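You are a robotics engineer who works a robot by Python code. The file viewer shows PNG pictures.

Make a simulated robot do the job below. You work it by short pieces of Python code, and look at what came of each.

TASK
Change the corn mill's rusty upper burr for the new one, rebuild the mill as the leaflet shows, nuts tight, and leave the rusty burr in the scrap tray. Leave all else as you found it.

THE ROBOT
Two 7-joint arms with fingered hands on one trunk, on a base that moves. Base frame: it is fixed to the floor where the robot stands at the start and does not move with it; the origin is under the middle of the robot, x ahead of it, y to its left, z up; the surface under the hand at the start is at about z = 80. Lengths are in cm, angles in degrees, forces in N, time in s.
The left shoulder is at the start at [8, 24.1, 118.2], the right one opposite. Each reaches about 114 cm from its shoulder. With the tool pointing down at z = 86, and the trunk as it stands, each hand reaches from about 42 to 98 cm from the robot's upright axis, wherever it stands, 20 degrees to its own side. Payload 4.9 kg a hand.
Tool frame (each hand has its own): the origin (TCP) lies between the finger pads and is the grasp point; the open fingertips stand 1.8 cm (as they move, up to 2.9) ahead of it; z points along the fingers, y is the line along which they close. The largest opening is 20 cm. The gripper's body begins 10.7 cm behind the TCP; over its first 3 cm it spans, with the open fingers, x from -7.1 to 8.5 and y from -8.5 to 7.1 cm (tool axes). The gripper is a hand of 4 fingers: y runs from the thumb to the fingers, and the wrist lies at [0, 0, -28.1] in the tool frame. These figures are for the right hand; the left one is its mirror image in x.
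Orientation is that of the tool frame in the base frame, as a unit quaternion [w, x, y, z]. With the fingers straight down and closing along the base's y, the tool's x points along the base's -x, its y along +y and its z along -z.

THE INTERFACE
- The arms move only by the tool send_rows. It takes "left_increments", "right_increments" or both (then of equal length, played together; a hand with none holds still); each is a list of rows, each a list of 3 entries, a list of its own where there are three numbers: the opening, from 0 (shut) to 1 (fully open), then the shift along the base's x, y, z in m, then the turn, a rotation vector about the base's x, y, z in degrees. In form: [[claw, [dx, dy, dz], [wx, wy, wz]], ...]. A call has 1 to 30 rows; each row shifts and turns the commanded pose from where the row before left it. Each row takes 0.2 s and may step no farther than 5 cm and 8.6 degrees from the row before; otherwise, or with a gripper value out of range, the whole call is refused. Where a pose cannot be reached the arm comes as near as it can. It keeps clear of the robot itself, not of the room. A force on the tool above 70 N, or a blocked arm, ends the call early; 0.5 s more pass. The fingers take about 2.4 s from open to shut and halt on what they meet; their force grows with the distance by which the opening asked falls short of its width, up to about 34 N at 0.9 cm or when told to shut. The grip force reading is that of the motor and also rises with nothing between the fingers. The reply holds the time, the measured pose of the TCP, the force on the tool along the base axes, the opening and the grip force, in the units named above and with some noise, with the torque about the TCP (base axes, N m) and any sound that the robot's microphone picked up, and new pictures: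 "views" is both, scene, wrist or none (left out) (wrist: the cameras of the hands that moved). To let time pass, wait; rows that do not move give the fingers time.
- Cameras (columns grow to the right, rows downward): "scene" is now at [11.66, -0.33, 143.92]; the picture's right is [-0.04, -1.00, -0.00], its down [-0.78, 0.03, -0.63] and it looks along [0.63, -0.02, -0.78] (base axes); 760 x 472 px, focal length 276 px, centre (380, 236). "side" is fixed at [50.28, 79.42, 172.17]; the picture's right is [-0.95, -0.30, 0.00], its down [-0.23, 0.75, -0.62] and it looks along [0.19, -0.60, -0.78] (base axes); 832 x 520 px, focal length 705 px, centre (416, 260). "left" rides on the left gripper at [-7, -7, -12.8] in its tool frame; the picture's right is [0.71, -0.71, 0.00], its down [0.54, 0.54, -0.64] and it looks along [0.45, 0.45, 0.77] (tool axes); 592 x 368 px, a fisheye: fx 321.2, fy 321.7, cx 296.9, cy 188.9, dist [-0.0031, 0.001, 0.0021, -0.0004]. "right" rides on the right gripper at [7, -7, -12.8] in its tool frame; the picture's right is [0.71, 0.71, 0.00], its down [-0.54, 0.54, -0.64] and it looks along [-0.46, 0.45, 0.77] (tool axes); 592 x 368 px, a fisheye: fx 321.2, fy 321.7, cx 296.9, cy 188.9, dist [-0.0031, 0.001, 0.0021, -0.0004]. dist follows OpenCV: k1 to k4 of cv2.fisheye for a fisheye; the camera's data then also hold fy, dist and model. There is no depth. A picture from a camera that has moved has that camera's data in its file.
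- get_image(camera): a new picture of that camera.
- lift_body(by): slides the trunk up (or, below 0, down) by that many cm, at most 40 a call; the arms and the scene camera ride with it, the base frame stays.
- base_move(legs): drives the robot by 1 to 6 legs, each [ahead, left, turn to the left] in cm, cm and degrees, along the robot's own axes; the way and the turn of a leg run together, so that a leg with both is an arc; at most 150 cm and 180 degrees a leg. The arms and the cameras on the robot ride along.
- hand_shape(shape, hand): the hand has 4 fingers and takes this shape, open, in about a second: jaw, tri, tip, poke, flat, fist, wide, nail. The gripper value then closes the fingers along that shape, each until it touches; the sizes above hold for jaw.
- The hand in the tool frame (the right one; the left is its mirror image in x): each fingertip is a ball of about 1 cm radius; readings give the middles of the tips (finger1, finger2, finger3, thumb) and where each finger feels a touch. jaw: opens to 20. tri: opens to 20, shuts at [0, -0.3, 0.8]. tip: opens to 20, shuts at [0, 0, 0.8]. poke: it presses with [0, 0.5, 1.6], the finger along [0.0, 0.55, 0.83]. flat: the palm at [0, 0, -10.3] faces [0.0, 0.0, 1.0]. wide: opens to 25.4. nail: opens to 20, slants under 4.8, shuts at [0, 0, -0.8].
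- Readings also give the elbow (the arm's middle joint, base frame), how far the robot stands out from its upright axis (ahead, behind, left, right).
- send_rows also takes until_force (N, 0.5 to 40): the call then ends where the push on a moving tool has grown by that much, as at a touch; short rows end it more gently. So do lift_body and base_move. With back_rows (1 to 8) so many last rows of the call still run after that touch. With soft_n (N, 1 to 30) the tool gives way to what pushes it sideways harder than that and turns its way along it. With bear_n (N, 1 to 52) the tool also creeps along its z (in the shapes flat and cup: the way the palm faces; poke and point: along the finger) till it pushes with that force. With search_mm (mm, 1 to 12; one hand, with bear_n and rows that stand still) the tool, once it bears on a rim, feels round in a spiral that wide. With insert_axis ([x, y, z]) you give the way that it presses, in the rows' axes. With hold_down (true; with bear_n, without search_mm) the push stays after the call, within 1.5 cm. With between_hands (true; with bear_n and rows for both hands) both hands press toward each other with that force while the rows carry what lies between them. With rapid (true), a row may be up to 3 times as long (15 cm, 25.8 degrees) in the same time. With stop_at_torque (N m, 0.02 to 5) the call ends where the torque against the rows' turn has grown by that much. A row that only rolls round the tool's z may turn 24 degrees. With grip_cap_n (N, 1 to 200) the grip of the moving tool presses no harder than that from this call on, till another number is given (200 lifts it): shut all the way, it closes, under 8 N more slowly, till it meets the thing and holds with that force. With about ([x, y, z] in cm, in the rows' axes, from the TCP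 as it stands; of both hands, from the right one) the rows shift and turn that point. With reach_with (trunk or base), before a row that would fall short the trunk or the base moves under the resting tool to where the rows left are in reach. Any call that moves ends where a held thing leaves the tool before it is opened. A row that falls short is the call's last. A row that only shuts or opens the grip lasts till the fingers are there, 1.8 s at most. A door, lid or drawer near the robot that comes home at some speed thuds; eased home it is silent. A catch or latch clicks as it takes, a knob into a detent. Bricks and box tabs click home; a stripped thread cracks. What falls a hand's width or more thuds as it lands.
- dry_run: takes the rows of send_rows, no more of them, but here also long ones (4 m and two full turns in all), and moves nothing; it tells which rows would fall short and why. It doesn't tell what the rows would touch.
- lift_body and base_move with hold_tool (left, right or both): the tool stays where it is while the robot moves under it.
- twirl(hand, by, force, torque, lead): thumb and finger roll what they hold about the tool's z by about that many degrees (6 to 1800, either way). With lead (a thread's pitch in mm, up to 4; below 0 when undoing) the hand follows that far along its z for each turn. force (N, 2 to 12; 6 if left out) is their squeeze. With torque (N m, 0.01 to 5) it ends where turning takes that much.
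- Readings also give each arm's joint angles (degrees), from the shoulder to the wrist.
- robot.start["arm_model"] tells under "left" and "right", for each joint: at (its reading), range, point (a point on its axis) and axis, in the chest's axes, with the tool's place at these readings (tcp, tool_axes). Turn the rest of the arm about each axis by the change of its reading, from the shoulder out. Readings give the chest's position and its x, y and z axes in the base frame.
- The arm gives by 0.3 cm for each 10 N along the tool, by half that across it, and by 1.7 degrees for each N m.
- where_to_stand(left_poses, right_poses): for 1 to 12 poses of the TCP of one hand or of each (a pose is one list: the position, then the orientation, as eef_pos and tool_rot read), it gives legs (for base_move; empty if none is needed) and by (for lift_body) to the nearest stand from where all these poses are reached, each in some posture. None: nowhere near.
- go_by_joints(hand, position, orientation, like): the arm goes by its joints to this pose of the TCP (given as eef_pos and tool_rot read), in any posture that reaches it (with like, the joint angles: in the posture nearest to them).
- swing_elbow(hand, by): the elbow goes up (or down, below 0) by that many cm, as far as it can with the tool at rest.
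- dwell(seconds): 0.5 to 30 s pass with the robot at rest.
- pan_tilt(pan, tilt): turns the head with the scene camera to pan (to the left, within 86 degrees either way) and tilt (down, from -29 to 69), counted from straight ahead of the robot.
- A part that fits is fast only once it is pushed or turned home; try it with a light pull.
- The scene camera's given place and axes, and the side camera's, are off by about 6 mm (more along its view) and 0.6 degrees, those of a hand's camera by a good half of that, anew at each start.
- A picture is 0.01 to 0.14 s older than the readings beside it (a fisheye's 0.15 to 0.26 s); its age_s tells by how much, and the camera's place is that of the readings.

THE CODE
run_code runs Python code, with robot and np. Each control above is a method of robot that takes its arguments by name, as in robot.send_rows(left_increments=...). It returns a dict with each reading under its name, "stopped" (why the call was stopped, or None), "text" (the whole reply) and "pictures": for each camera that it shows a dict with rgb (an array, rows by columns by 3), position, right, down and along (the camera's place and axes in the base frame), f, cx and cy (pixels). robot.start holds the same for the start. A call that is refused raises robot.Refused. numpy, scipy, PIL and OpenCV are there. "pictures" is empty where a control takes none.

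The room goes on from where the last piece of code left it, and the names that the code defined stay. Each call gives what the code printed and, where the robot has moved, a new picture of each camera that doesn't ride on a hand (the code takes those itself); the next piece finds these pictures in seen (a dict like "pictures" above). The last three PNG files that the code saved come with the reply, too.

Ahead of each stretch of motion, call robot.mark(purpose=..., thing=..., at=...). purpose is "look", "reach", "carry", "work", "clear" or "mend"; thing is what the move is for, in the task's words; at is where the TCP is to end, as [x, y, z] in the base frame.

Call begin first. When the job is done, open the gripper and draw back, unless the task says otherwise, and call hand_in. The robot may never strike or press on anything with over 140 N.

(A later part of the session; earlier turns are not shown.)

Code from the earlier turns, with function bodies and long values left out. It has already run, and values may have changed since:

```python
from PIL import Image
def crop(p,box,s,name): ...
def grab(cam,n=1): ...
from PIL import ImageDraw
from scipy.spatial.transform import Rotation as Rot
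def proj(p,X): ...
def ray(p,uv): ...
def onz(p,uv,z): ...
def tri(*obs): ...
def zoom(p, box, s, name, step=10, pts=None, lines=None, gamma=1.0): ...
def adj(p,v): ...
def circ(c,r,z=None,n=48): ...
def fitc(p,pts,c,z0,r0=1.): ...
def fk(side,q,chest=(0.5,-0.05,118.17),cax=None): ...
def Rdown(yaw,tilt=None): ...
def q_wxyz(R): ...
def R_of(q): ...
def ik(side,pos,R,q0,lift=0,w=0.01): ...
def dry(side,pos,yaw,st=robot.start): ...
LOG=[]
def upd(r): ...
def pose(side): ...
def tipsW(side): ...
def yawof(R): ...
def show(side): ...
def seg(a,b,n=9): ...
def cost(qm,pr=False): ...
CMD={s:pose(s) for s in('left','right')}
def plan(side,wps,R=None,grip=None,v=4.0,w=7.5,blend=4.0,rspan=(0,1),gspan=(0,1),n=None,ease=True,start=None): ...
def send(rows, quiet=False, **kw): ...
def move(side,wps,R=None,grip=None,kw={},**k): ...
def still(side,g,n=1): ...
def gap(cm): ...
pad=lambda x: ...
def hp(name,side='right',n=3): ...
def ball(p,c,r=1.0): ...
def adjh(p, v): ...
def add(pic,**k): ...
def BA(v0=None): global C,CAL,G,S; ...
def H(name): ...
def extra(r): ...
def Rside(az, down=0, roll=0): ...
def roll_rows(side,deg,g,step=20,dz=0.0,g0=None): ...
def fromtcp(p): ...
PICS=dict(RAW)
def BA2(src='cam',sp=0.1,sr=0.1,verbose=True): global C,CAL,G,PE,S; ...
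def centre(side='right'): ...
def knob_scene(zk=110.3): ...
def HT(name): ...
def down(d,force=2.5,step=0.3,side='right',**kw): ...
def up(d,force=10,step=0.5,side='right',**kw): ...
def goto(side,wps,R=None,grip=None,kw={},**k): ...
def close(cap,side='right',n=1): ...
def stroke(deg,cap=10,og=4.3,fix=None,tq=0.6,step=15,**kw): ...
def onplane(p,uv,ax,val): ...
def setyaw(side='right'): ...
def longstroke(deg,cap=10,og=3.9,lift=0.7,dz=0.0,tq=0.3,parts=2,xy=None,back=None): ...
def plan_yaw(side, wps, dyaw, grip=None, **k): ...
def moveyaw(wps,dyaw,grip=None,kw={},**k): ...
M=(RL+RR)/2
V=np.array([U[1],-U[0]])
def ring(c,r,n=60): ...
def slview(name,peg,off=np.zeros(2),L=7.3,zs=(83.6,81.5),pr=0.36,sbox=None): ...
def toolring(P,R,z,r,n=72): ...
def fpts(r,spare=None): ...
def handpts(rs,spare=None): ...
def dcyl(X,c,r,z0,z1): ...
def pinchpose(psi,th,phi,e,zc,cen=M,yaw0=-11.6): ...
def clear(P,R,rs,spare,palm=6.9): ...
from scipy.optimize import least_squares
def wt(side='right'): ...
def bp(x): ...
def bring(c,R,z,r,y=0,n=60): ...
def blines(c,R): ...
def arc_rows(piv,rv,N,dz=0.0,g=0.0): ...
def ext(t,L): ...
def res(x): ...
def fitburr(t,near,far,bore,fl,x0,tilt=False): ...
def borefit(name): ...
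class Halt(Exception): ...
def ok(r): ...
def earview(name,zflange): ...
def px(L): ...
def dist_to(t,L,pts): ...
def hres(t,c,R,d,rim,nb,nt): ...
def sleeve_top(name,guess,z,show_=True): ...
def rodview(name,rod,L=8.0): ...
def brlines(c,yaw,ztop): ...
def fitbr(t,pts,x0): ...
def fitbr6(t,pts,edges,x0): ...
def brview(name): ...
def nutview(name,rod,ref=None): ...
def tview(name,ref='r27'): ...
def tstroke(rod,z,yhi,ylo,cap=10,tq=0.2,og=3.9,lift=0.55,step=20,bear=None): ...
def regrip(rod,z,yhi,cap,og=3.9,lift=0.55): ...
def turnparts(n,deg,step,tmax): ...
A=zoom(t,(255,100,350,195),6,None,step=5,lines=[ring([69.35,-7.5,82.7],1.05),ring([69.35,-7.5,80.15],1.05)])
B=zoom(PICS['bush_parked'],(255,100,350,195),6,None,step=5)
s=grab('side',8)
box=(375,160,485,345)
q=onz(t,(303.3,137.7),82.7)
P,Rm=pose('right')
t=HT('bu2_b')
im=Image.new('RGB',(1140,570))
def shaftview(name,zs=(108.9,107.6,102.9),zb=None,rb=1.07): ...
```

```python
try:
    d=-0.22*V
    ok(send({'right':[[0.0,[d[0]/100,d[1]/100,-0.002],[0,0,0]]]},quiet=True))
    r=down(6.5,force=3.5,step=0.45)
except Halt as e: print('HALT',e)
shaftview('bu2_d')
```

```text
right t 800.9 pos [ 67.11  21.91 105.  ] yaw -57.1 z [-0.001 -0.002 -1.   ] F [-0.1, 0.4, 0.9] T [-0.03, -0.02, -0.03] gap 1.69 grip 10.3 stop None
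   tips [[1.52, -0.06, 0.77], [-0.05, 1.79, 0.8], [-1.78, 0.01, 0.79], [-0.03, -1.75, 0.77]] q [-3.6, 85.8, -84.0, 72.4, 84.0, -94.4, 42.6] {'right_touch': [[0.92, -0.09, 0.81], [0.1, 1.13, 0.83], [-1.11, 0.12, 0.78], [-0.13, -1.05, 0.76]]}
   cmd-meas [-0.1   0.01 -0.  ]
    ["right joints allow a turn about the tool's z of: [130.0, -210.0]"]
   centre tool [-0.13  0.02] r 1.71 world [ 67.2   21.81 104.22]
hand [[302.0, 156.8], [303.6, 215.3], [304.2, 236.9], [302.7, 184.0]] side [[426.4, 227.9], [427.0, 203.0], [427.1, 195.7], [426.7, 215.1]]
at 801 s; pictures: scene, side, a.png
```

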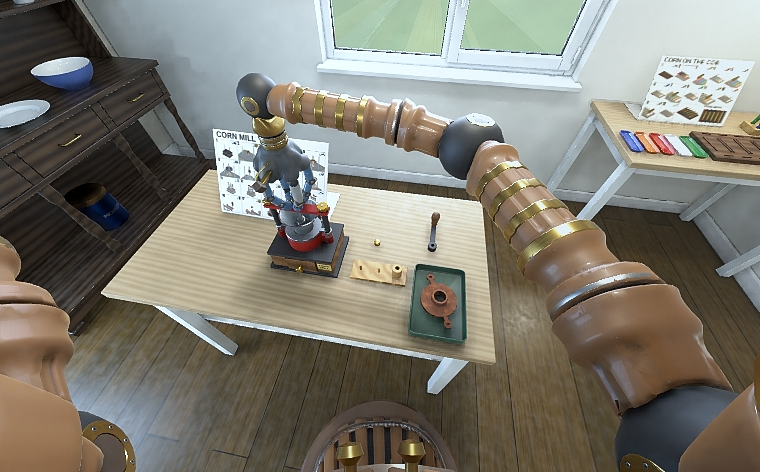

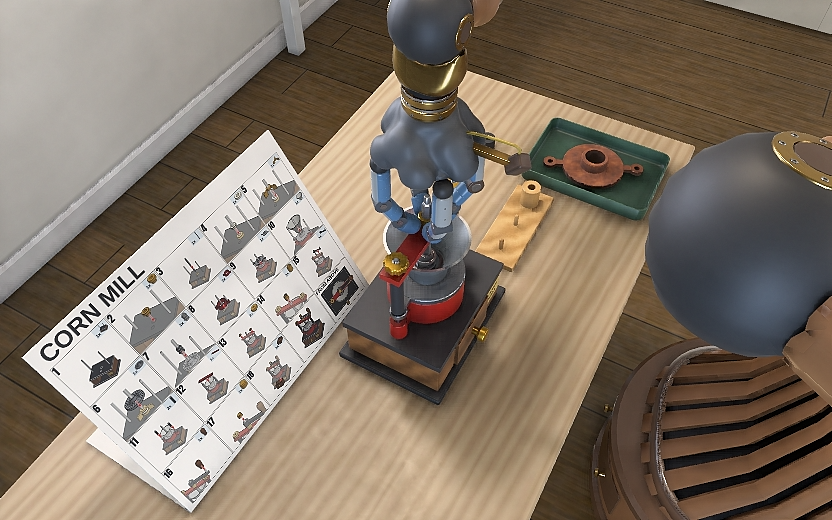

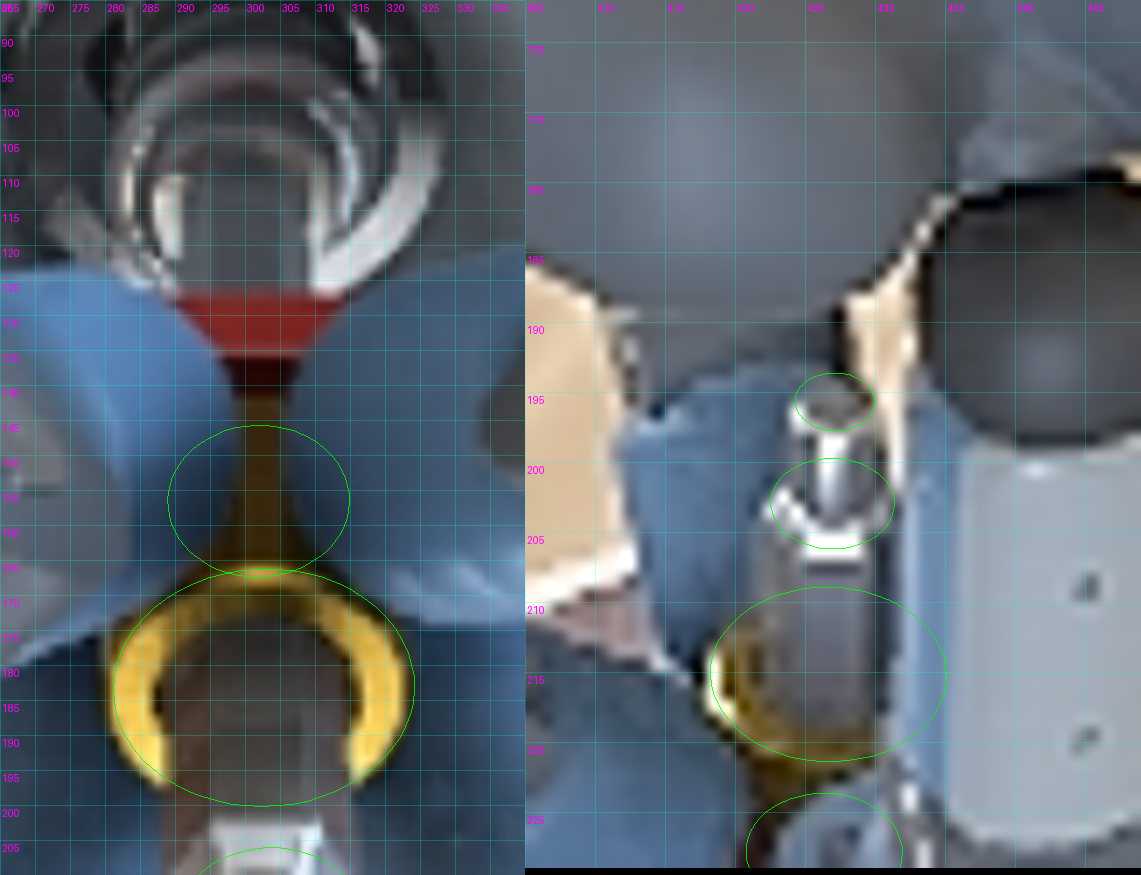

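```python
try:
    robot.mark(purpose='clear',thing='brass bush',at=[67.2,21.9,112])
    ok(send({'right':still('right',gap(4.2),1)},quiet=True))
    p0=CMD['right'][0]
    ok(move('right',[[p0[0],p0[1],112]],Rdown(-57),gap(5.0),kw=dict(quiet=True),v=3.5,gspan=(0.5,1)))
    hp('hex_a',n=4)
    robot.mark(purpose='reach',thing='crank',at=[67.7,-20.0,82.0])
    ok(move('right',[[67.3,14,114],[67.7,-16,106],[67.7,-20,96],[67.7,-20,87]],Rdown(-57),gap(5.0),v=4.8,blend=[4,8,5]))
except Halt as e: print('HALT',e)
hp('cr2_a',n=4); t=HT('cr2_a')
A=zoom(t,(255,95,350,190),8,None,step=5,lines=[ring([67.7,-20,82.25],1.45),ring([67.7,-20,82.25],0.6)])
B=zoom(HT('hex_a'),(275,95,330,165),11,None,step=5)
im=Image.new('RGB',(760+605,770)); im.paste(A,(0,0)); im.paste(B,(760,0)); im.save('a.png')
for i,l in enumerate(LOG[:44]):
    if 'right_eef_pos' not in l: continue
    p=np.array(l['right_eef_pos']); q=l['right_tool_rot']; y=yawof(Rot.from_quat([q[1],q[2],q[3],q[0]]))
    print(i,l['time_s'],p,'%.1f'%y,l['right_ft_torque'],l['right_wrist_force'],l['right_finger_force'],l['right_finger_gap'],l.get('right_shape'),(l['stopped'] or '')[:110],l.get('heard',''))
```

```text
right t 806.8 pos [ 67.68 -20.07  87.07] yaw -57.0 z [ 0.001  0.002 -1.   ] F [0.1, -1.1, 0.4] T [0.01, 0.01, 0.0] gap 5.06 grip 0.0 stop None
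   tips [[3.5, 0.03, 0.79], [0.04, 3.57, 0.75], [-3.43, 0.08, 0.86], [0.04, -3.41, 0.76]] q [45.9, 72.4, -96.7, 99.4, 71.4, -86.1, 22.1] {}
   cmd-meas [ 0.02  0.07 -0.07]
    ["right joints allow a turn about the tool's z of: [170.0, -190.0]"]
0 2.4 [ 62.81 -25.88 128.2 ] -0.0 [0.01, -0.02, -0.03] [0.5, 0.7, -0.1] 0.1 19.99 jaw  
1 3.3 [ 62.76 -25.74 128.28] -0.0 [0.01, 0.02, -0.03] [0.1, 0.5, 0.3] 0.0 19.99 jaw  
2 4.2 [ 62.76 -25.74 128.29] -0.0 [-0.01, 0.03, 0.04] [-0.1, 0.1, 0.1] 0.1 19.99 tip  
3 8.8 [ 66.56  21.11 119.15] -11.4 [-0.03, 0.04, -0.01] [-0.2, 0.3, -0.6] 0.1 4.98 tip  
4 9.3 [ 66.58  21.12 119.12] -11.4 [-0.02, 0.01, 0.03] [-0.5, -0.5, 0.0] 0.1 4.98 tip  
5 9.8 [ 66.58  21.12 119.12] -11.4 [-0.02, -0.01, -0.01] [-0.3, -0.6, -0.1] 0.0 4.98 tip  
6 10.3 [ 66.58  21.12 119.12] -11.4 [-0.01, -0.01, 0.01] [-0.1, 0.7, -0.2] 0.1 4.98 tip  
7 10.8 [ 66.58  21.12 119.12] -11.4 [-0.02, 0.01, 0.0] [-0.3, -0.6, -0.1] 0.1 4.98 tip  
8 13.0 [ 67.45  21.86 109.58] -11.4 [0.0, -0.02, -0.02] [-0.5, -0.1, -0.2] 0.1 3.79 tip  
9 13.5 [ 67.45  21.87 109.59] -11.4 [-0.01, 0.02, 0.01] [0.7, 0.1, -0.4] 0.0 3.79 tip  
10 15.0 [ 67.1   21.92 109.25] -11.4 [0.01, -0.03, -0.01] [0.2, -1.1, 0.8] 6.0 1.56 tip  
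11 15.5 [ 67.11  21.91 109.24] -11.4 [0.04, -0.01, 0.0] [0.0, -0.9, -0.9] 6.3 1.59 tip  
12 21.7 [ 67.1   21.93 109.27] 23.5 [0.02, 0.03, -0.03] [-0.5, -1.0, -0.7] 0.1 2.33 tip  
13 23.0 [ 67.06  21.92 109.15] -39.5 [-0.02, 0.0, 0.01] [-0.5, -0.5, -0.8] 0.1 3.31 tip  
14 23.9 [ 67.06  21.93 109.13] -39.0 [0.0, 0.0, -0.02] [-0.1, 0.8, 0.1] 0.1 18.91 jaw  
15 27.5 [ 67.06  21.93 109.13] -39.0 [0.0, -0.02, 0.01] [1.2, -0.1, 0.0] 0.0 3.88 jaw  
16 29.3 [ 67.1   21.92 109.26] -169.2 [-0.03, 0.02, 0.0] [0.1, 1.2, 0.2] 0.1 4.04 jaw  
17 31.1 [ 67.23  21.85 109.18] -169.0 [-0.03, 0.02, 0.01] [0.9, 0.0, -0.5] 8.4 1.59 jaw  
18 32.9 [ 67.27  21.8  109.1 ] -109.2 [0.04, 0.01, -0.04] [0.7, -0.2, 0.1] 8.6 1.69 jaw  
19 35.4 [ 67.23  21.91 109.22] 20.8 [0.0, -0.02, -0.01] [-0.1, -0.1, 0.2] 8.4 1.69 jaw  pop
20 36.6 [ 67.24  21.78 109.49] 20.8 [-0.04, 0.04, 0.01] [0.0, 0.1, -0.8] 8.7 1.7 jaw  
21 40.3 [70.47 -0.49 84.59] 0.1 [-0.02, -0.02, 0.02] [0.3, -0.5, -0.2] 7.9 1.67 jaw  
22 42.9 [70.58 -0.63 81.83] -0.0 [0.0, -0.02, 0.0] [-0.9, 0.1, 0.6] 10.1 1.58 jaw stopped in row 11 (right hand): the force on the tool changed by as much as was asked; the commanded pose now  
23 45.2 [70.57 -0.61 81.91] 0.0 [0.06, 0.0, -0.03] [-0.2, -1.3, 5.6] 0.0 4.22 jaw  
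24 46.3 [70.52 -0.49 85.44] -0.0 [-0.03, 0.02, -0.01] [0.4, -0.5, -0.4] 0.1 4.4 jaw  
25 49.8 [ 67.23  21.98 112.34] -57.2 [0.0, -0.01, -0.02] [-0.2, 0.1, 0.3] 0.0 5.06 jaw  
26 51.0 [ 67.17  21.88 107.66] -57.1 [0.0, -0.01, -0.01] [0.1, 0.2, 0.5] 0.0 4.61 jaw  
27 52.4 [ 67.2   21.86 107.62] -57.1 [-0.02, 0.02, 0.0] [0.6, 0.5, -0.2] 8.8 2.26 jaw  
28 54.9 [ 67.21  21.84 112.27] -57.1 [0.03, 0.1, 0.01] [0.9, 0.1, -1.8] 12.1 2.12 jaw  
29 57.6 [ 67.14  21.75 109.55] -55.7 [-0.01, 0.02, -0.02] [0.5, -0.3, -3.5] 12.0 2.11 jaw stopped in row 11 (right hand): the force on the tool changed by as much as was asked; the commanded pose now  
30 58.6 [ 67.    21.91 109.6 ] -55.7 [0.0, 0.01, 0.05] [0.2, 0.0, 0.1] 0.1 4.24 jaw  
31 59.7 [ 67.43  21.85 107.82] -56.5 [-0.01, -0.02, 0.03] [-0.3, 0.3, -0.4] 0.0 4.27 jaw  
32 61.6 [ 67.33  21.68 107.72] -56.5 [-0.01, 0.01, 0.01] [0.5, -0.6, 0.2] 15.7 2.41 jaw  
33 64.9 [ 67.26  21.85 111.48] -57.0 [0.02, 0.07, -0.02] [-0.5, -0.2, -1.5] 22.1 2.42 jaw  
34 69.7 [ 67.64 -20.06  85.1 ] -57.0 [0.06, 0.06, 0.01] [0.2, 0.1, -2.2] 22.0 2.42 jaw  
35 72.8 [ 67.71 -19.99  82.02] -57.1 [-0.05, -0.23, -0.06] [-0.9, -0.5, 0.7] 22.0 2.37 jaw stopped in row 12 (right hand): the force on the tool changed by as much as was asked; the commanded pose now  
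36 74.2 [ 67.7  -19.96  82.01] -56.9 [-0.09, -0.01, -0.02] [-0.3, -0.4, 0.7] 0.1 4.68 jaw  
37 75.1 [ 67.46 -20.06  85.82] -56.9 [0.01, -0.01, 0.01] [-0.1, -0.5, 0.8] 0.1 4.63 jaw  
38 79.6 [ 67.18  21.87 110.22] -56.9 [-0.02, 0.02, 0.0] [0.3, -0.8, 0.1] 0.2 4.27 jaw  
39 80.9 [ 67.37  21.7  105.35] -56.9 [0.0, 0.01, 0.0] [-0.3, -0.2, -0.5] 0.0 3.72 jaw  
40 82.4 [ 67.38  21.68 105.37] -56.9 [-0.03, -0.04, 0.01] [-0.8, 0.1, -0.1] 6.9 1.56 jaw  
41 83.7 [ 67.43  21.82 107.29] -56.9 [0.02, 0.03, 0.02] [-0.1, -0.6, -0.9] 9.6 1.39 jaw  
42 87.8 [69.37 -7.71 84.42] -56.9 [0.02, -0.03, -0.01] [-0.1, 0.1, -0.4] 9.5 1.42 jaw  
43 90.0 [69.39 -7.62 82.41] -56.9 [0.0, 0.01, 0.02] [-0.3, -0.2, 0.3] 10.1 1.36 jaw stopped in row 8 (right hand): the force on the tool changed by as much as was asked; the commanded pose now l
at 807 s; pictures: scene, side, a.png
```

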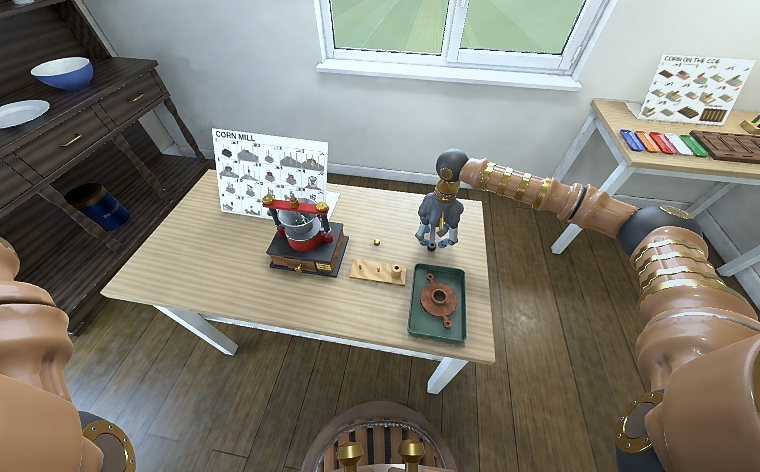

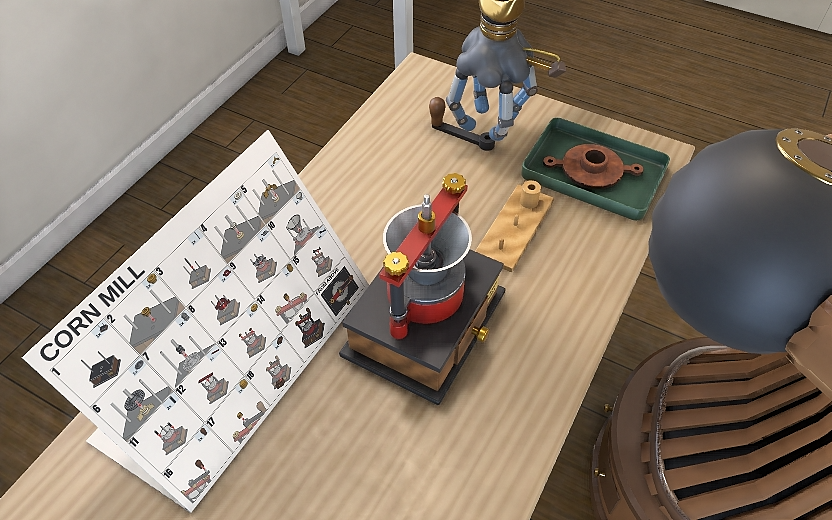

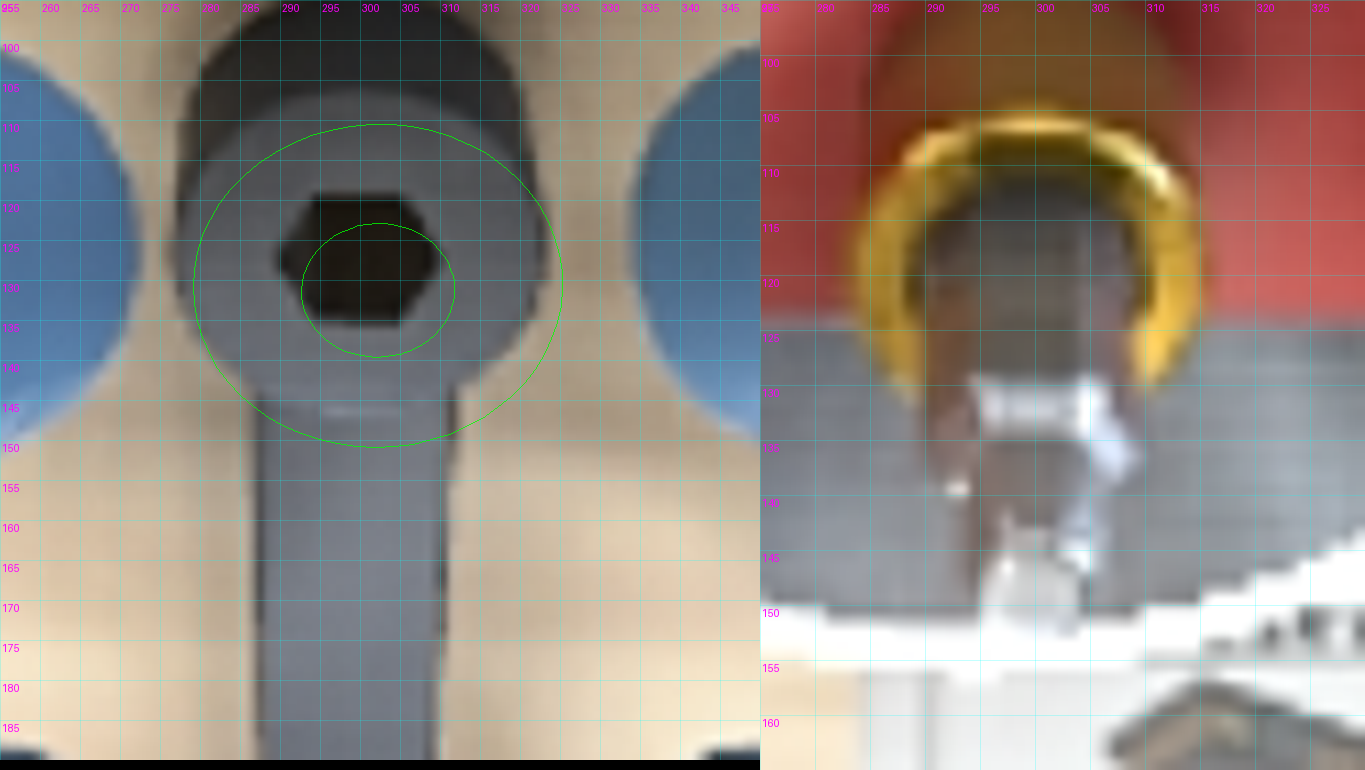

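```python
q=onz(t,(299.7,127.3),82.25); print(q)
s=grab('side',8); PICS['s_cr2_a']=s; sa=adj(s,CAL[:6])
a=np.radians(-12); e=np.array([np.cos(a),np.sin(a),0]); H=np.array([q[0],q[1],80.15])
def crmodel(H,e,up=np.array([0,0,1.0])):
    n=np.cross(up,e); th=np.linspace(0,2*np.pi,40)
    rg=lambda c,r: np.array([c+r*(np.cos(x)*e+np.sin(x)*n) for x in th])
    return [rg(H,1.45),rg(H+2.1*up,1.45),rg(H+2.1*up,0.6),np.array([H+11.05*e+z*up for z in(0,6.7)]),rg(H+11.05*e+5.7*up,1.2),np.array([H+2.0*up+d*e+w*n for d,w in((1.2,.75),(12,.75),(12,-.75),(1.2,-.75))])]
ln=crmodel(H,e)
A=zoom(sa,(420,85,505,160),11,None,step=5,lines=ln,gamma=0.7)
B=zoom(t,(255,85,350,300),4.5,None,step=10,lines=ln,gamma=0.8)
im=Image.new('RGB',(A.width+B.width,max(A.height,B.height))); im.paste(A,(0,0)); im.paste(B,(A.width,0)); im.save('a.png')
s0=adj(PICS['s3'],CAL[:6]); zoom(s0,(340,140,500,260),6,'b.png',step=10,gamma=0.8)
```

```text
[ 67.37875062 -20.09914489  82.25      ]
at 807 s; pictures: a.png, b.png
```

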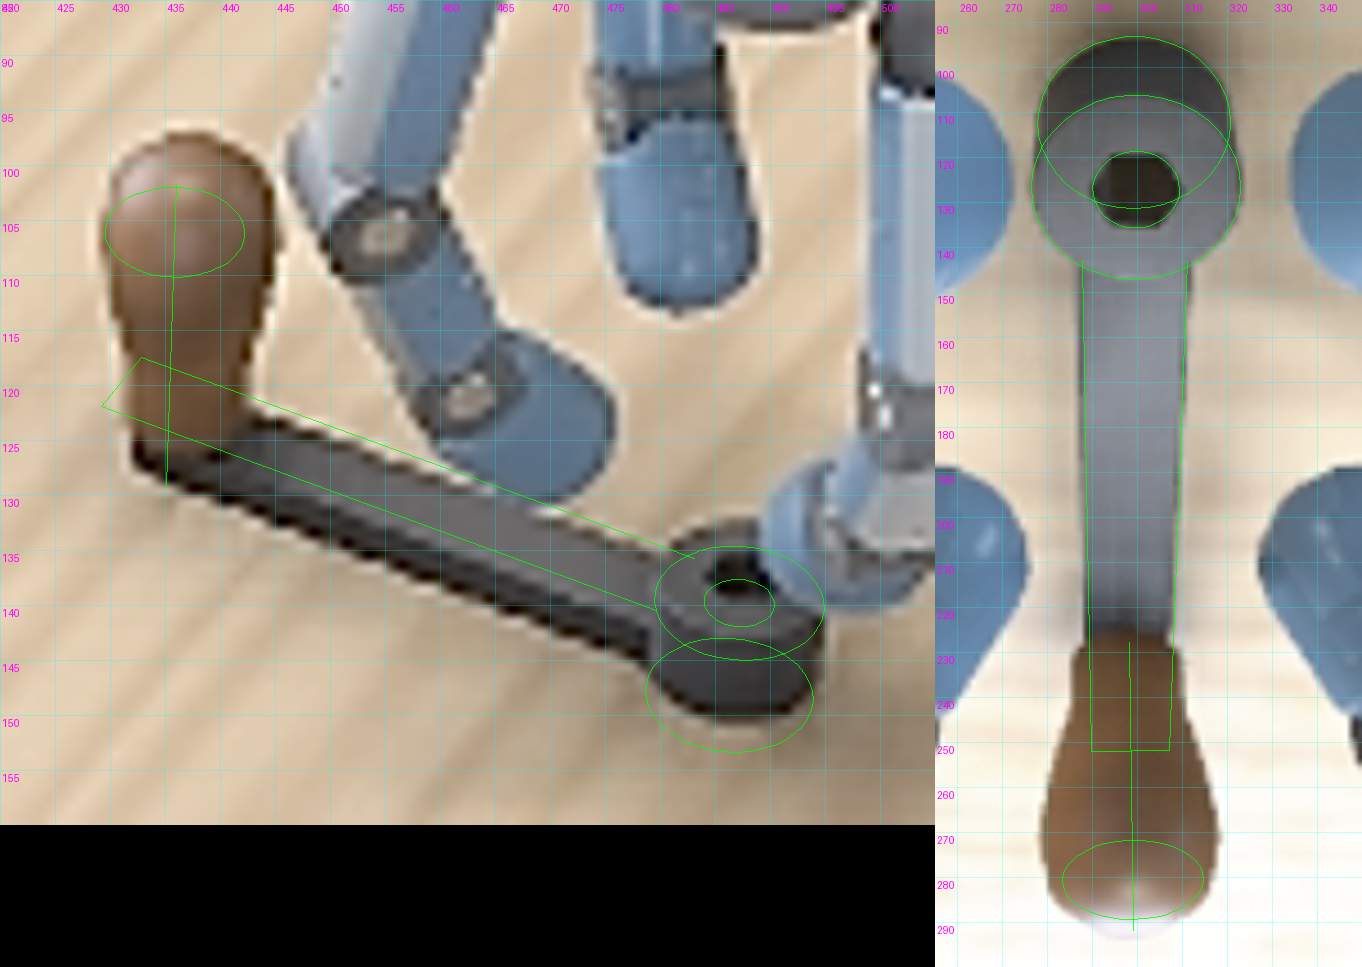

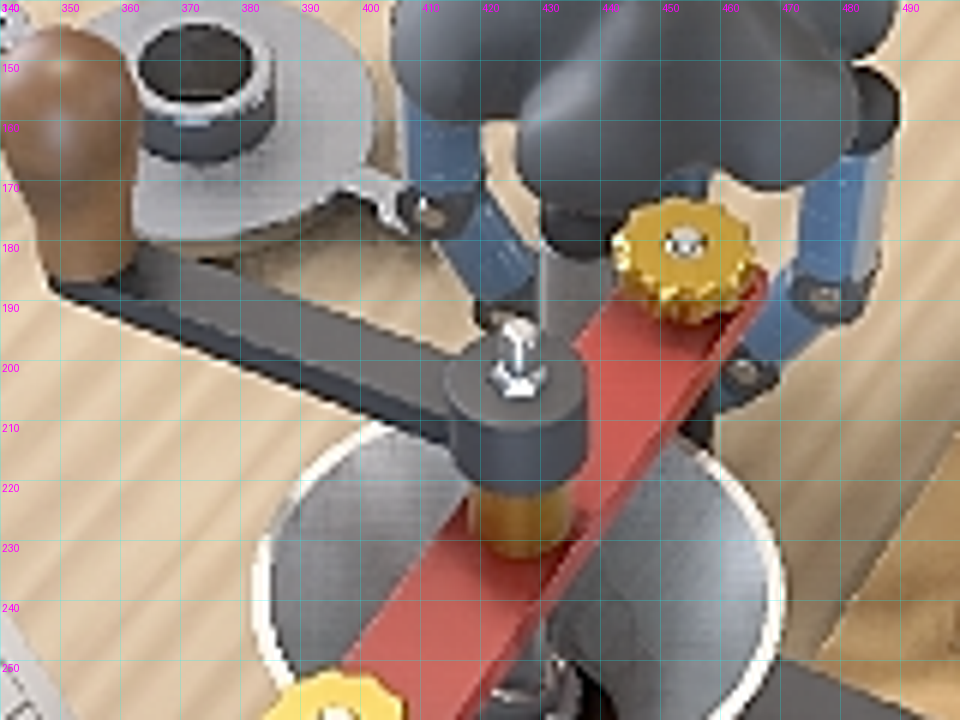

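```python
ks=['r13','r14','r15','r16','r17','r18','r19','r20','r21','crank_parked']
im=Image.new('RGB',(5*330,2*750))
for i,k in enumerate(ks):
    p=PICS[k]; a=zoom(p,(247,110,357,360),3,None,step=20,gamma=0.8)
    ImageDraw.Draw(a).text((100,735),k+' '+str(p['tcp'][0].round(2))+' %.0f'%yawof(p['tcp'][1]),fill=(255,0,0))
    im.paste(a,(330*(i%5),750*(i//5)))
im.save('a.png')
```

```text
at 807 s; pictures: a.png
```

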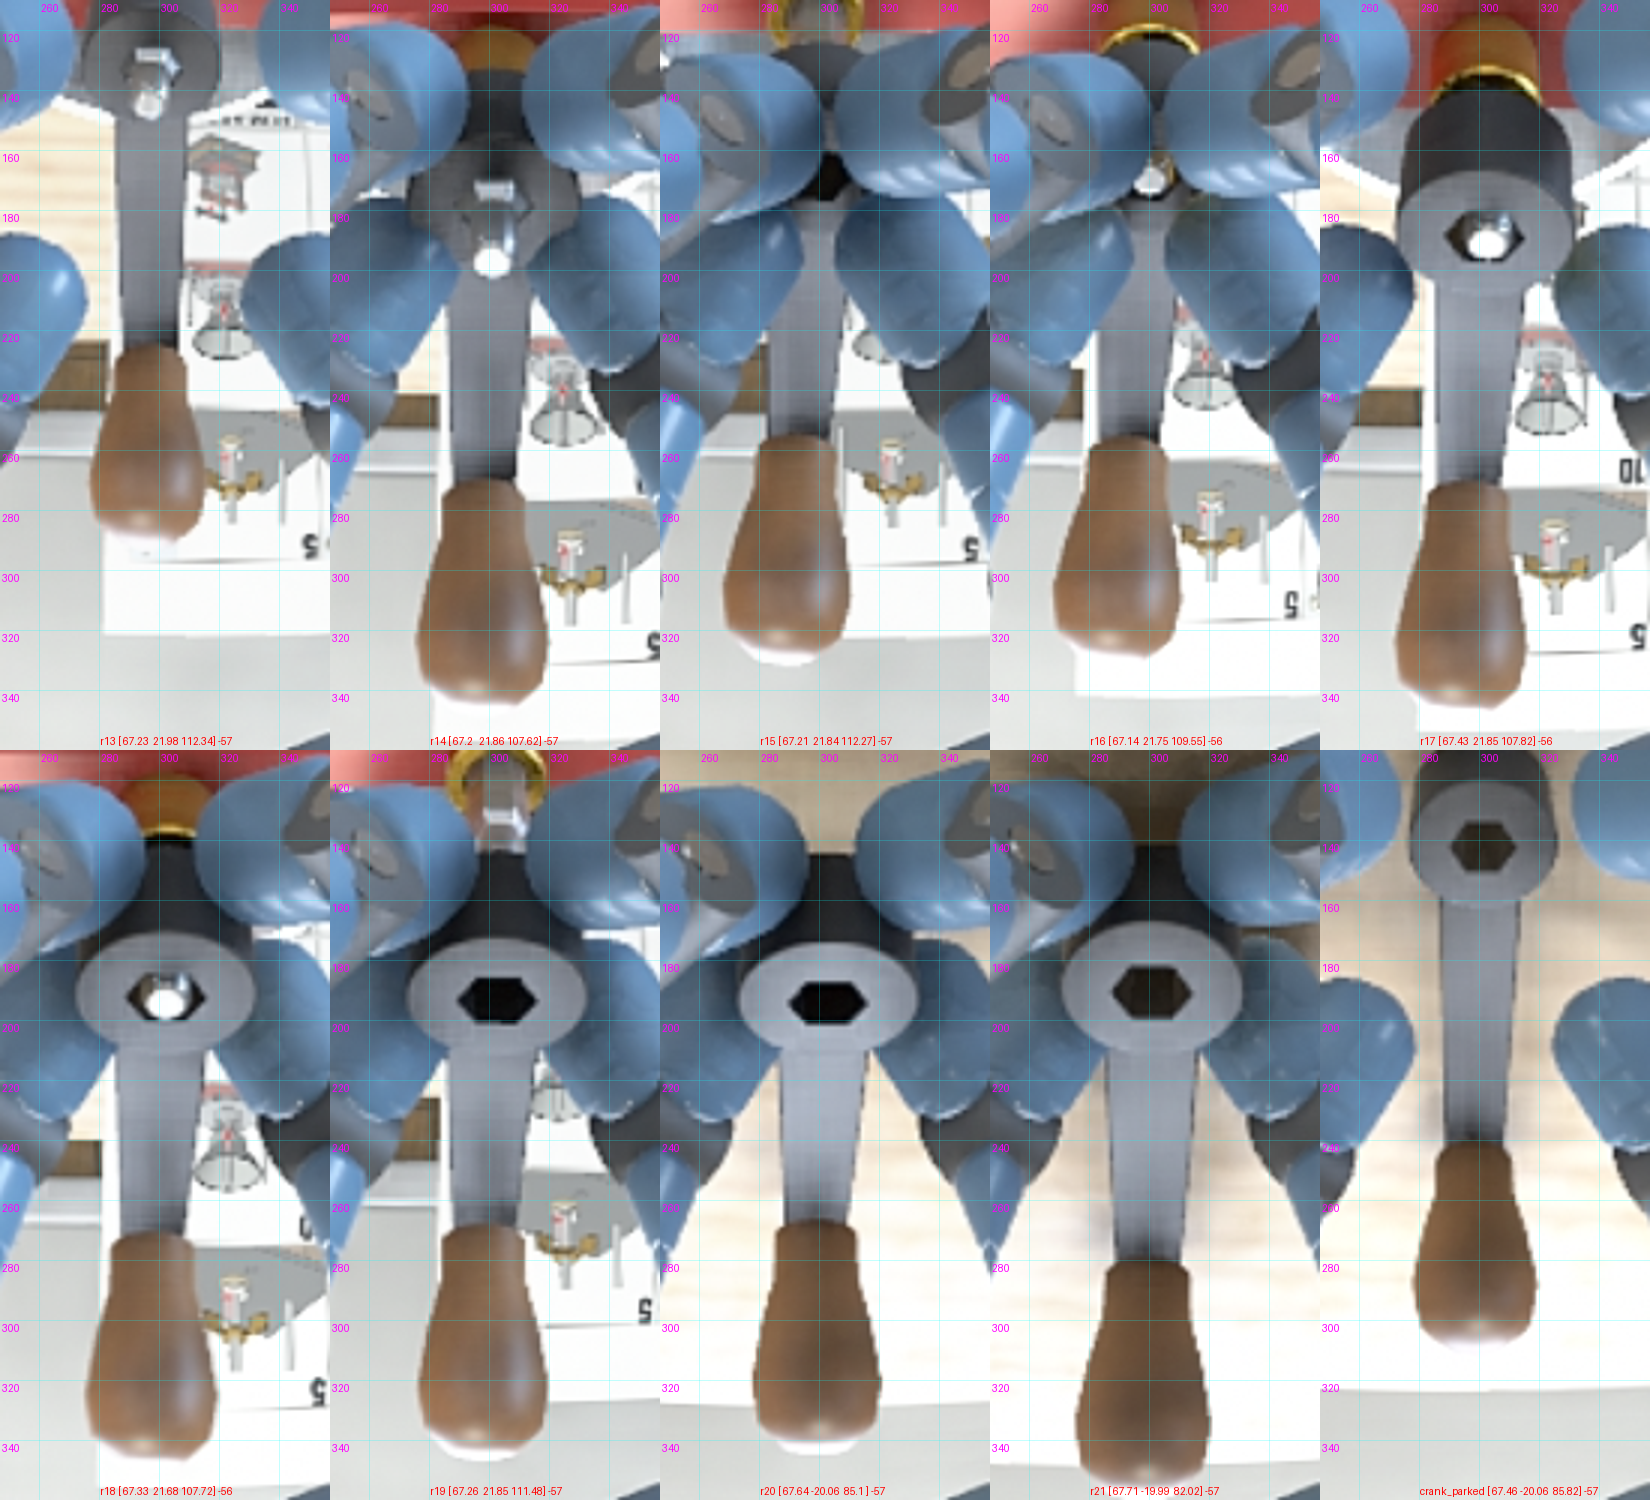

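```python
def crtilt(name,hub,base,a=9.0,b=0.7,zh=None,verbose=True):
    # hub top centre is taken on the ray at height zh; returns heading and nose-down tilt
    t=HT(name); H=onz(t,hub,zh)
    def f(x):
        h,th=np.radians(x); e=np.array([np.cos(h)*np.cos(th),np.sin(h)*np.cos(th),-np.sin(th)]); u=np.array([np.cos(h)*np.sin(th),np.sin(h)*np.sin(th),np.cos(th)])
        return proj(t,[H+a*e-b*u])[0]-np.array(base)
    x=least_squares(f,[-12,0]).x
    if verbose: print(name,'hub',H.round(2),'heading %.1f tilt %.1f'%tuple(x))
    return H,x
for a,b in((8.6,0.5),(8.8,0.5),(9.0,0.7),(9.3,0.7)):
    print(a,b)
    crtilt('r13',(297.5,133),(297,225),a,b,107.6); crtilt('r14',(301.5,177.5),(298,269.5),a,b,107.6); crtilt('cr2_a',(299.7,127.3),(297.5,225.3),a,b,82.3); crtilt('r21',(301,190.5),(299,280),a,b,82.3)
robot.mark(purpose='reach',thing='crank',at=[67.4,-20.08,82.05])
try:
    ok(move('right',[[67.4,-20.06,82.05]],Rdown(-57),gap(4.8),kw=dict(until_force=8,quiet=True),v=1.8))
    ok(close(30,n=3)); centre()
except Halt as e: print('HALT',e)
hp('cr2_b',n=4); t=HT('cr2_b')
zoom(t,(255,130,350,300),6,'a.png',step=5,gamma=0.8)
```

```text
8.6 0.5
r13 hub [ 67.25  21.7  107.6 ] heading -12.3 tilt -0.2
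r14 hub [ 67.19  21.79 107.6 ] heading -13.0 tilt 1.4
cr2_a hub [ 67.35 -20.09  82.3 ] heading -12.6 tilt -3.1
r21 hub [ 68.28 -20.2   82.3 ] heading -12.3 tilt -1.1
8.8 0.5
r13 hub [ 67.25  21.7  107.6 ] heading -12.3 tilt 1.0
r14 hub [ 67.19  21.79 107.6 ] heading -13.0 tilt 2.2
cr2_a hub [ 67.35 -20.09  82.3 ] heading -12.6 tilt -1.8
r21 hub [ 68.28 -20.2   82.3 ] heading -12.3 tilt -0.3
9.0 0.7
r13 hub [ 67.25  21.7  107.6 ] heading -12.2 tilt 0.9
r14 hub [ 67.19  21.79 107.6 ] heading -12.9 tilt 1.9
cr2_a hub [ 67.35 -20.09  82.3 ] heading -12.6 tilt -1.7
r21 hub [ 68.28 -20.2   82.3 ] heading -12.3 tilt -0.7
9.3 0.7
r13 hub [ 67.25  21.7  107.6 ] heading -12.2 tilt 2.6
r14 hub [ 67.19  21.79 107.6 ] heading -12.9 tilt 3.1
cr2_a hub [ 67.35 -20.09  82.3 ] heading -12.5 tilt 0.0
r21 hub [ 68.28 -20.2   82.3 ] heading -12.2 tilt 0.5
right t 811.2 pos [ 67.42 -20.15  82.13] yaw -57.0 z [ 0.005  0.002 -1.   ] F [0.2, 0.8, 0.2] T [0.02, -0.03, 0.0] gap 2.32 grip 21.1 stop None
   tips [[2.12, 0.13, 0.71], [0.14, 2.29, 0.68], [-1.99, -0.07, 0.61], [0.0, -1.8, 0.64]] q [45.9, 69.2, -99.9, 96.9, 67.8, -82.9, 21.1] {'right_touch': [[1.45, -0.09, 0.72], [-0.09, 1.69, 0.73], [-1.39, 0.11, 0.65], [0.26, -1.14, 0.69]]}
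   cmd-meas [-0.02  0.09 -0.08]
    ["right joints allow a turn about the tool's z of: [180.0, -190.0]"]
   centre tool [0.05 0.24] r 2.06 world [ 67.6  -19.97  81.47]
at 811 s; pictures: scene, side, a.png
```

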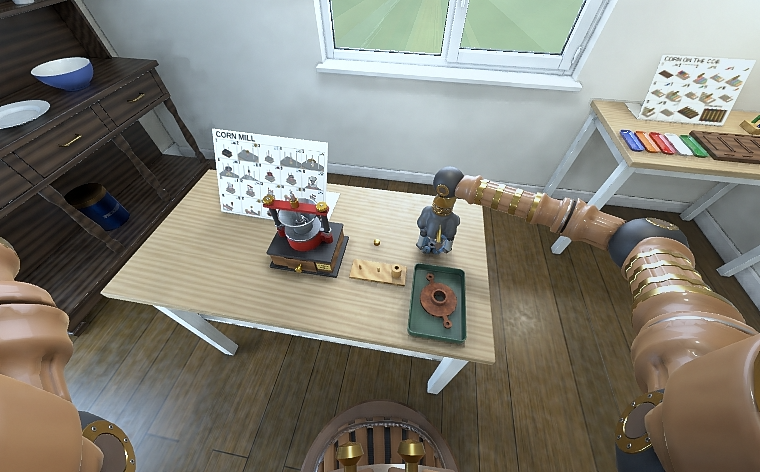

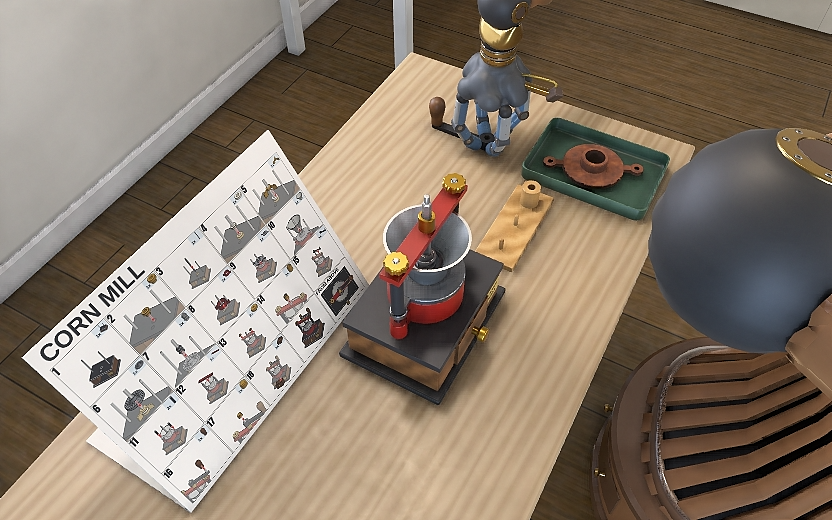

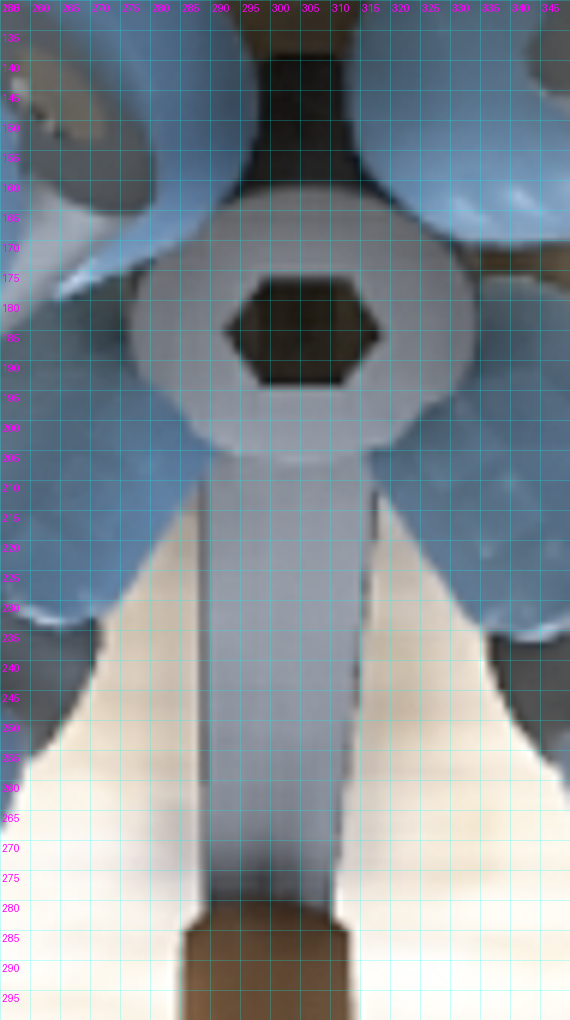

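```python
robot.mark(purpose='carry',thing='crank',at=[67.1,21.8,107.1])
try:
    ok(send({'right':[[0.0,[0,0,d/100],[0,0,0]] for d in (0.2,0.5,0.9,1.1,0.8)]},grip_cap_n=30)); centre()
except Halt as e: print('HALT',e)
hp('cr2_c',n=4); t=HT('cr2_c')
im=Image.new('RGB',(1140,1020)); im.paste(zoom(PICS['cr2_b'],(255,130,350,300),6,None,step=5,gamma=0.8),(0,0)); im.paste(zoom(t,(255,130,350,300),6,None,step=5,gamma=0.8),(570,0)); im.save('a.png')
```

```text
right t 812.6 pos [ 67.45 -20.06  85.58] yaw -57.0 z [ 0.001  0.002 -1.   ] F [1.0, 0.2, -1.5] T [0.05, 0.11, 0.01] gap 2.29 grip 30.5 stop None
   tips [[2.02, 0.05, 0.65], [0.14, 2.29, 0.68], [-2.02, 0.06, 0.66], [0.02, -1.74, 0.77]] q [46.1, 71.0, -97.3, 99.0, 69.9, -85.7, 21.8] {'right_touch': [[1.37, 0.01, 0.71], [-0.16, 1.75, 0.74], [-1.38, 0.08, 0.7], [0.12, -1.11, 0.73]]}
   cmd-meas [-0.05  0.   -0.03]
    ["right joints allow a turn about the tool's z of: [170.0, -190.0]"]
   centre tool [0.   0.28] r 2.02 world [ 67.68 -19.91  84.89]
at 813 s; pictures: scene, side, a.png
```

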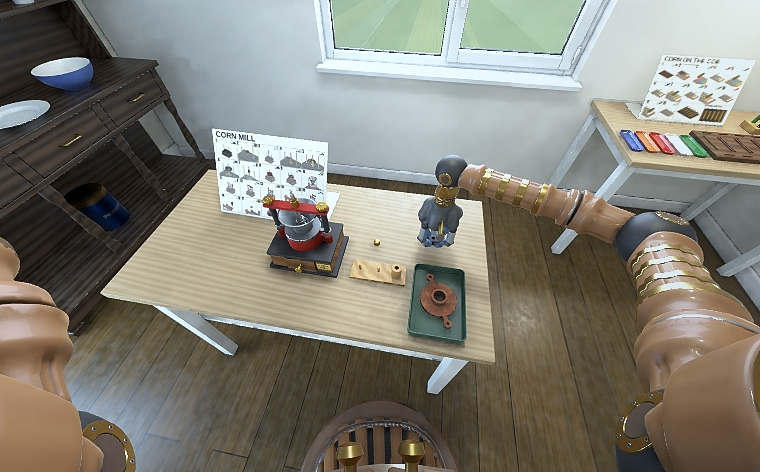

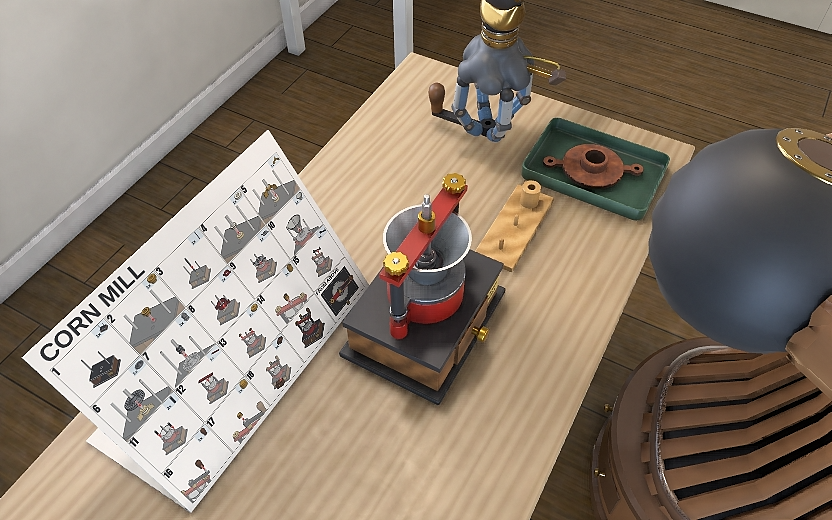

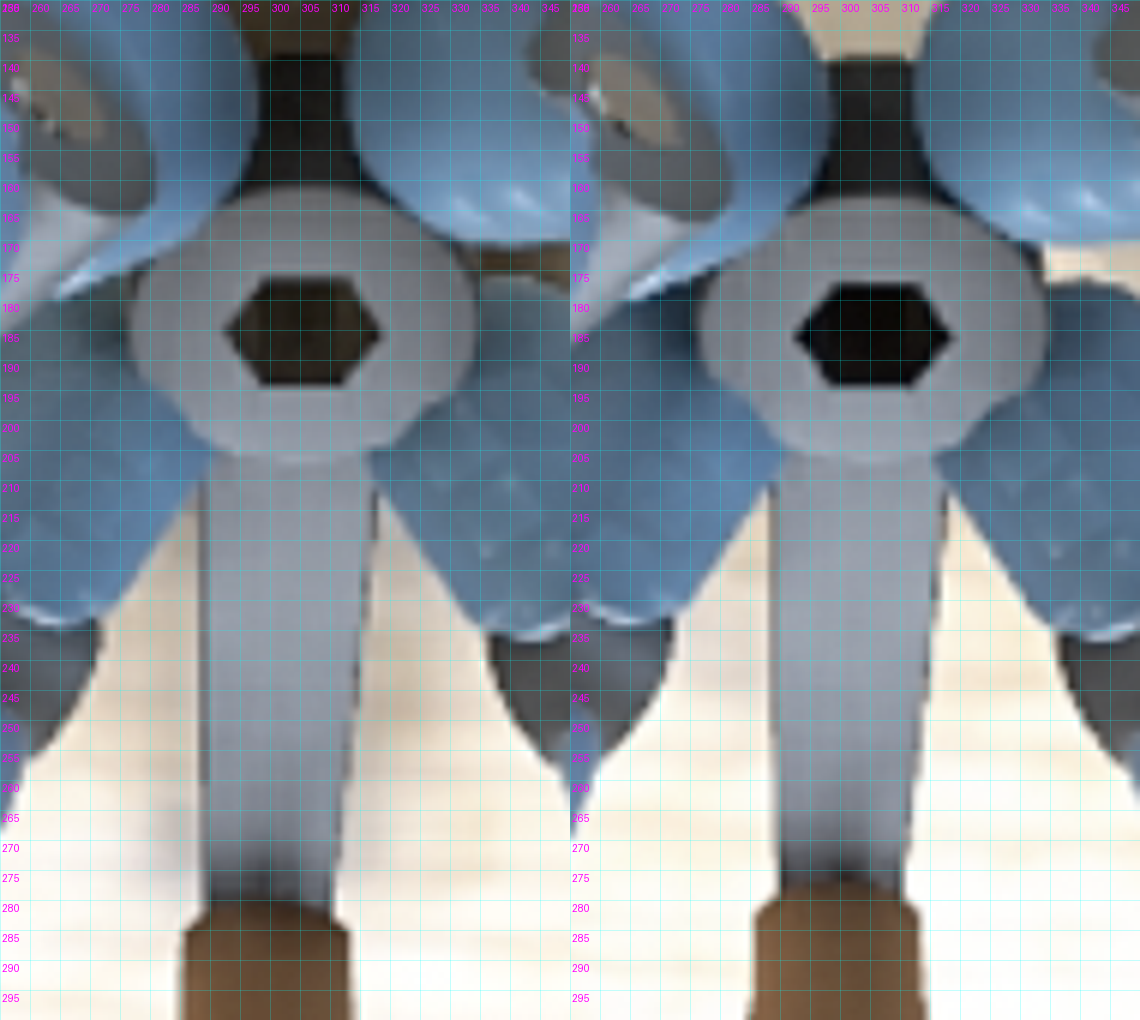

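```python
def crm(H,h,th,b=0.62,tk=0.62,L=10.6,hh=2.3):
    h,th=np.radians([h,th]); e=np.array([np.cos(h)*np.cos(th),np.sin(h)*np.cos(th),-np.sin(th)]); u=np.array([np.cos(h)*np.sin(th),np.sin(h)*np.sin(th),np.cos(th)]); n=np.cross(u,e)
    a=np.linspace(0,2*np.pi,40); rg=lambda c,r: np.array([c+r*(np.cos(x)*e+np.sin(x)*n) for x in a])
    return [rg(H,1.45),rg(H-hh*u,1.45),np.array([H-b*u+d*e+w*n for d,w in((1.2,.75),(L,.75),(L,-.75),(1.2,-.75))]),np.array([H-(b+tk)*u+d*e+.75*n for d in(1.2,L)]),np.array([H+9.9*e+z*u for z in(-b,5)])]
s0=adj(PICS['s3'],CAL[:6])
H0=np.array([M[0],M[1],107.6])
A=zoom(s0,(335,138,445,228),8,None,step=0,gamma=0.7,lines=crm(H0,-12.4,0))
B=zoom(s0,(335,138,445,228),8,None,step=10,gamma=0.7)
im=Image.new('RGB',(880*2,720)); im.paste(A,(0,0)); im.paste(B,(880,0)); im.save('a.png')
print(PICS['s3'].keys())
```

```text
dict_keys(['position', 'right', 'down', 'along', 'f', 'cx', 'cy', 'age_s', 'rgb'])
at 813 s; pictures: a.png
```

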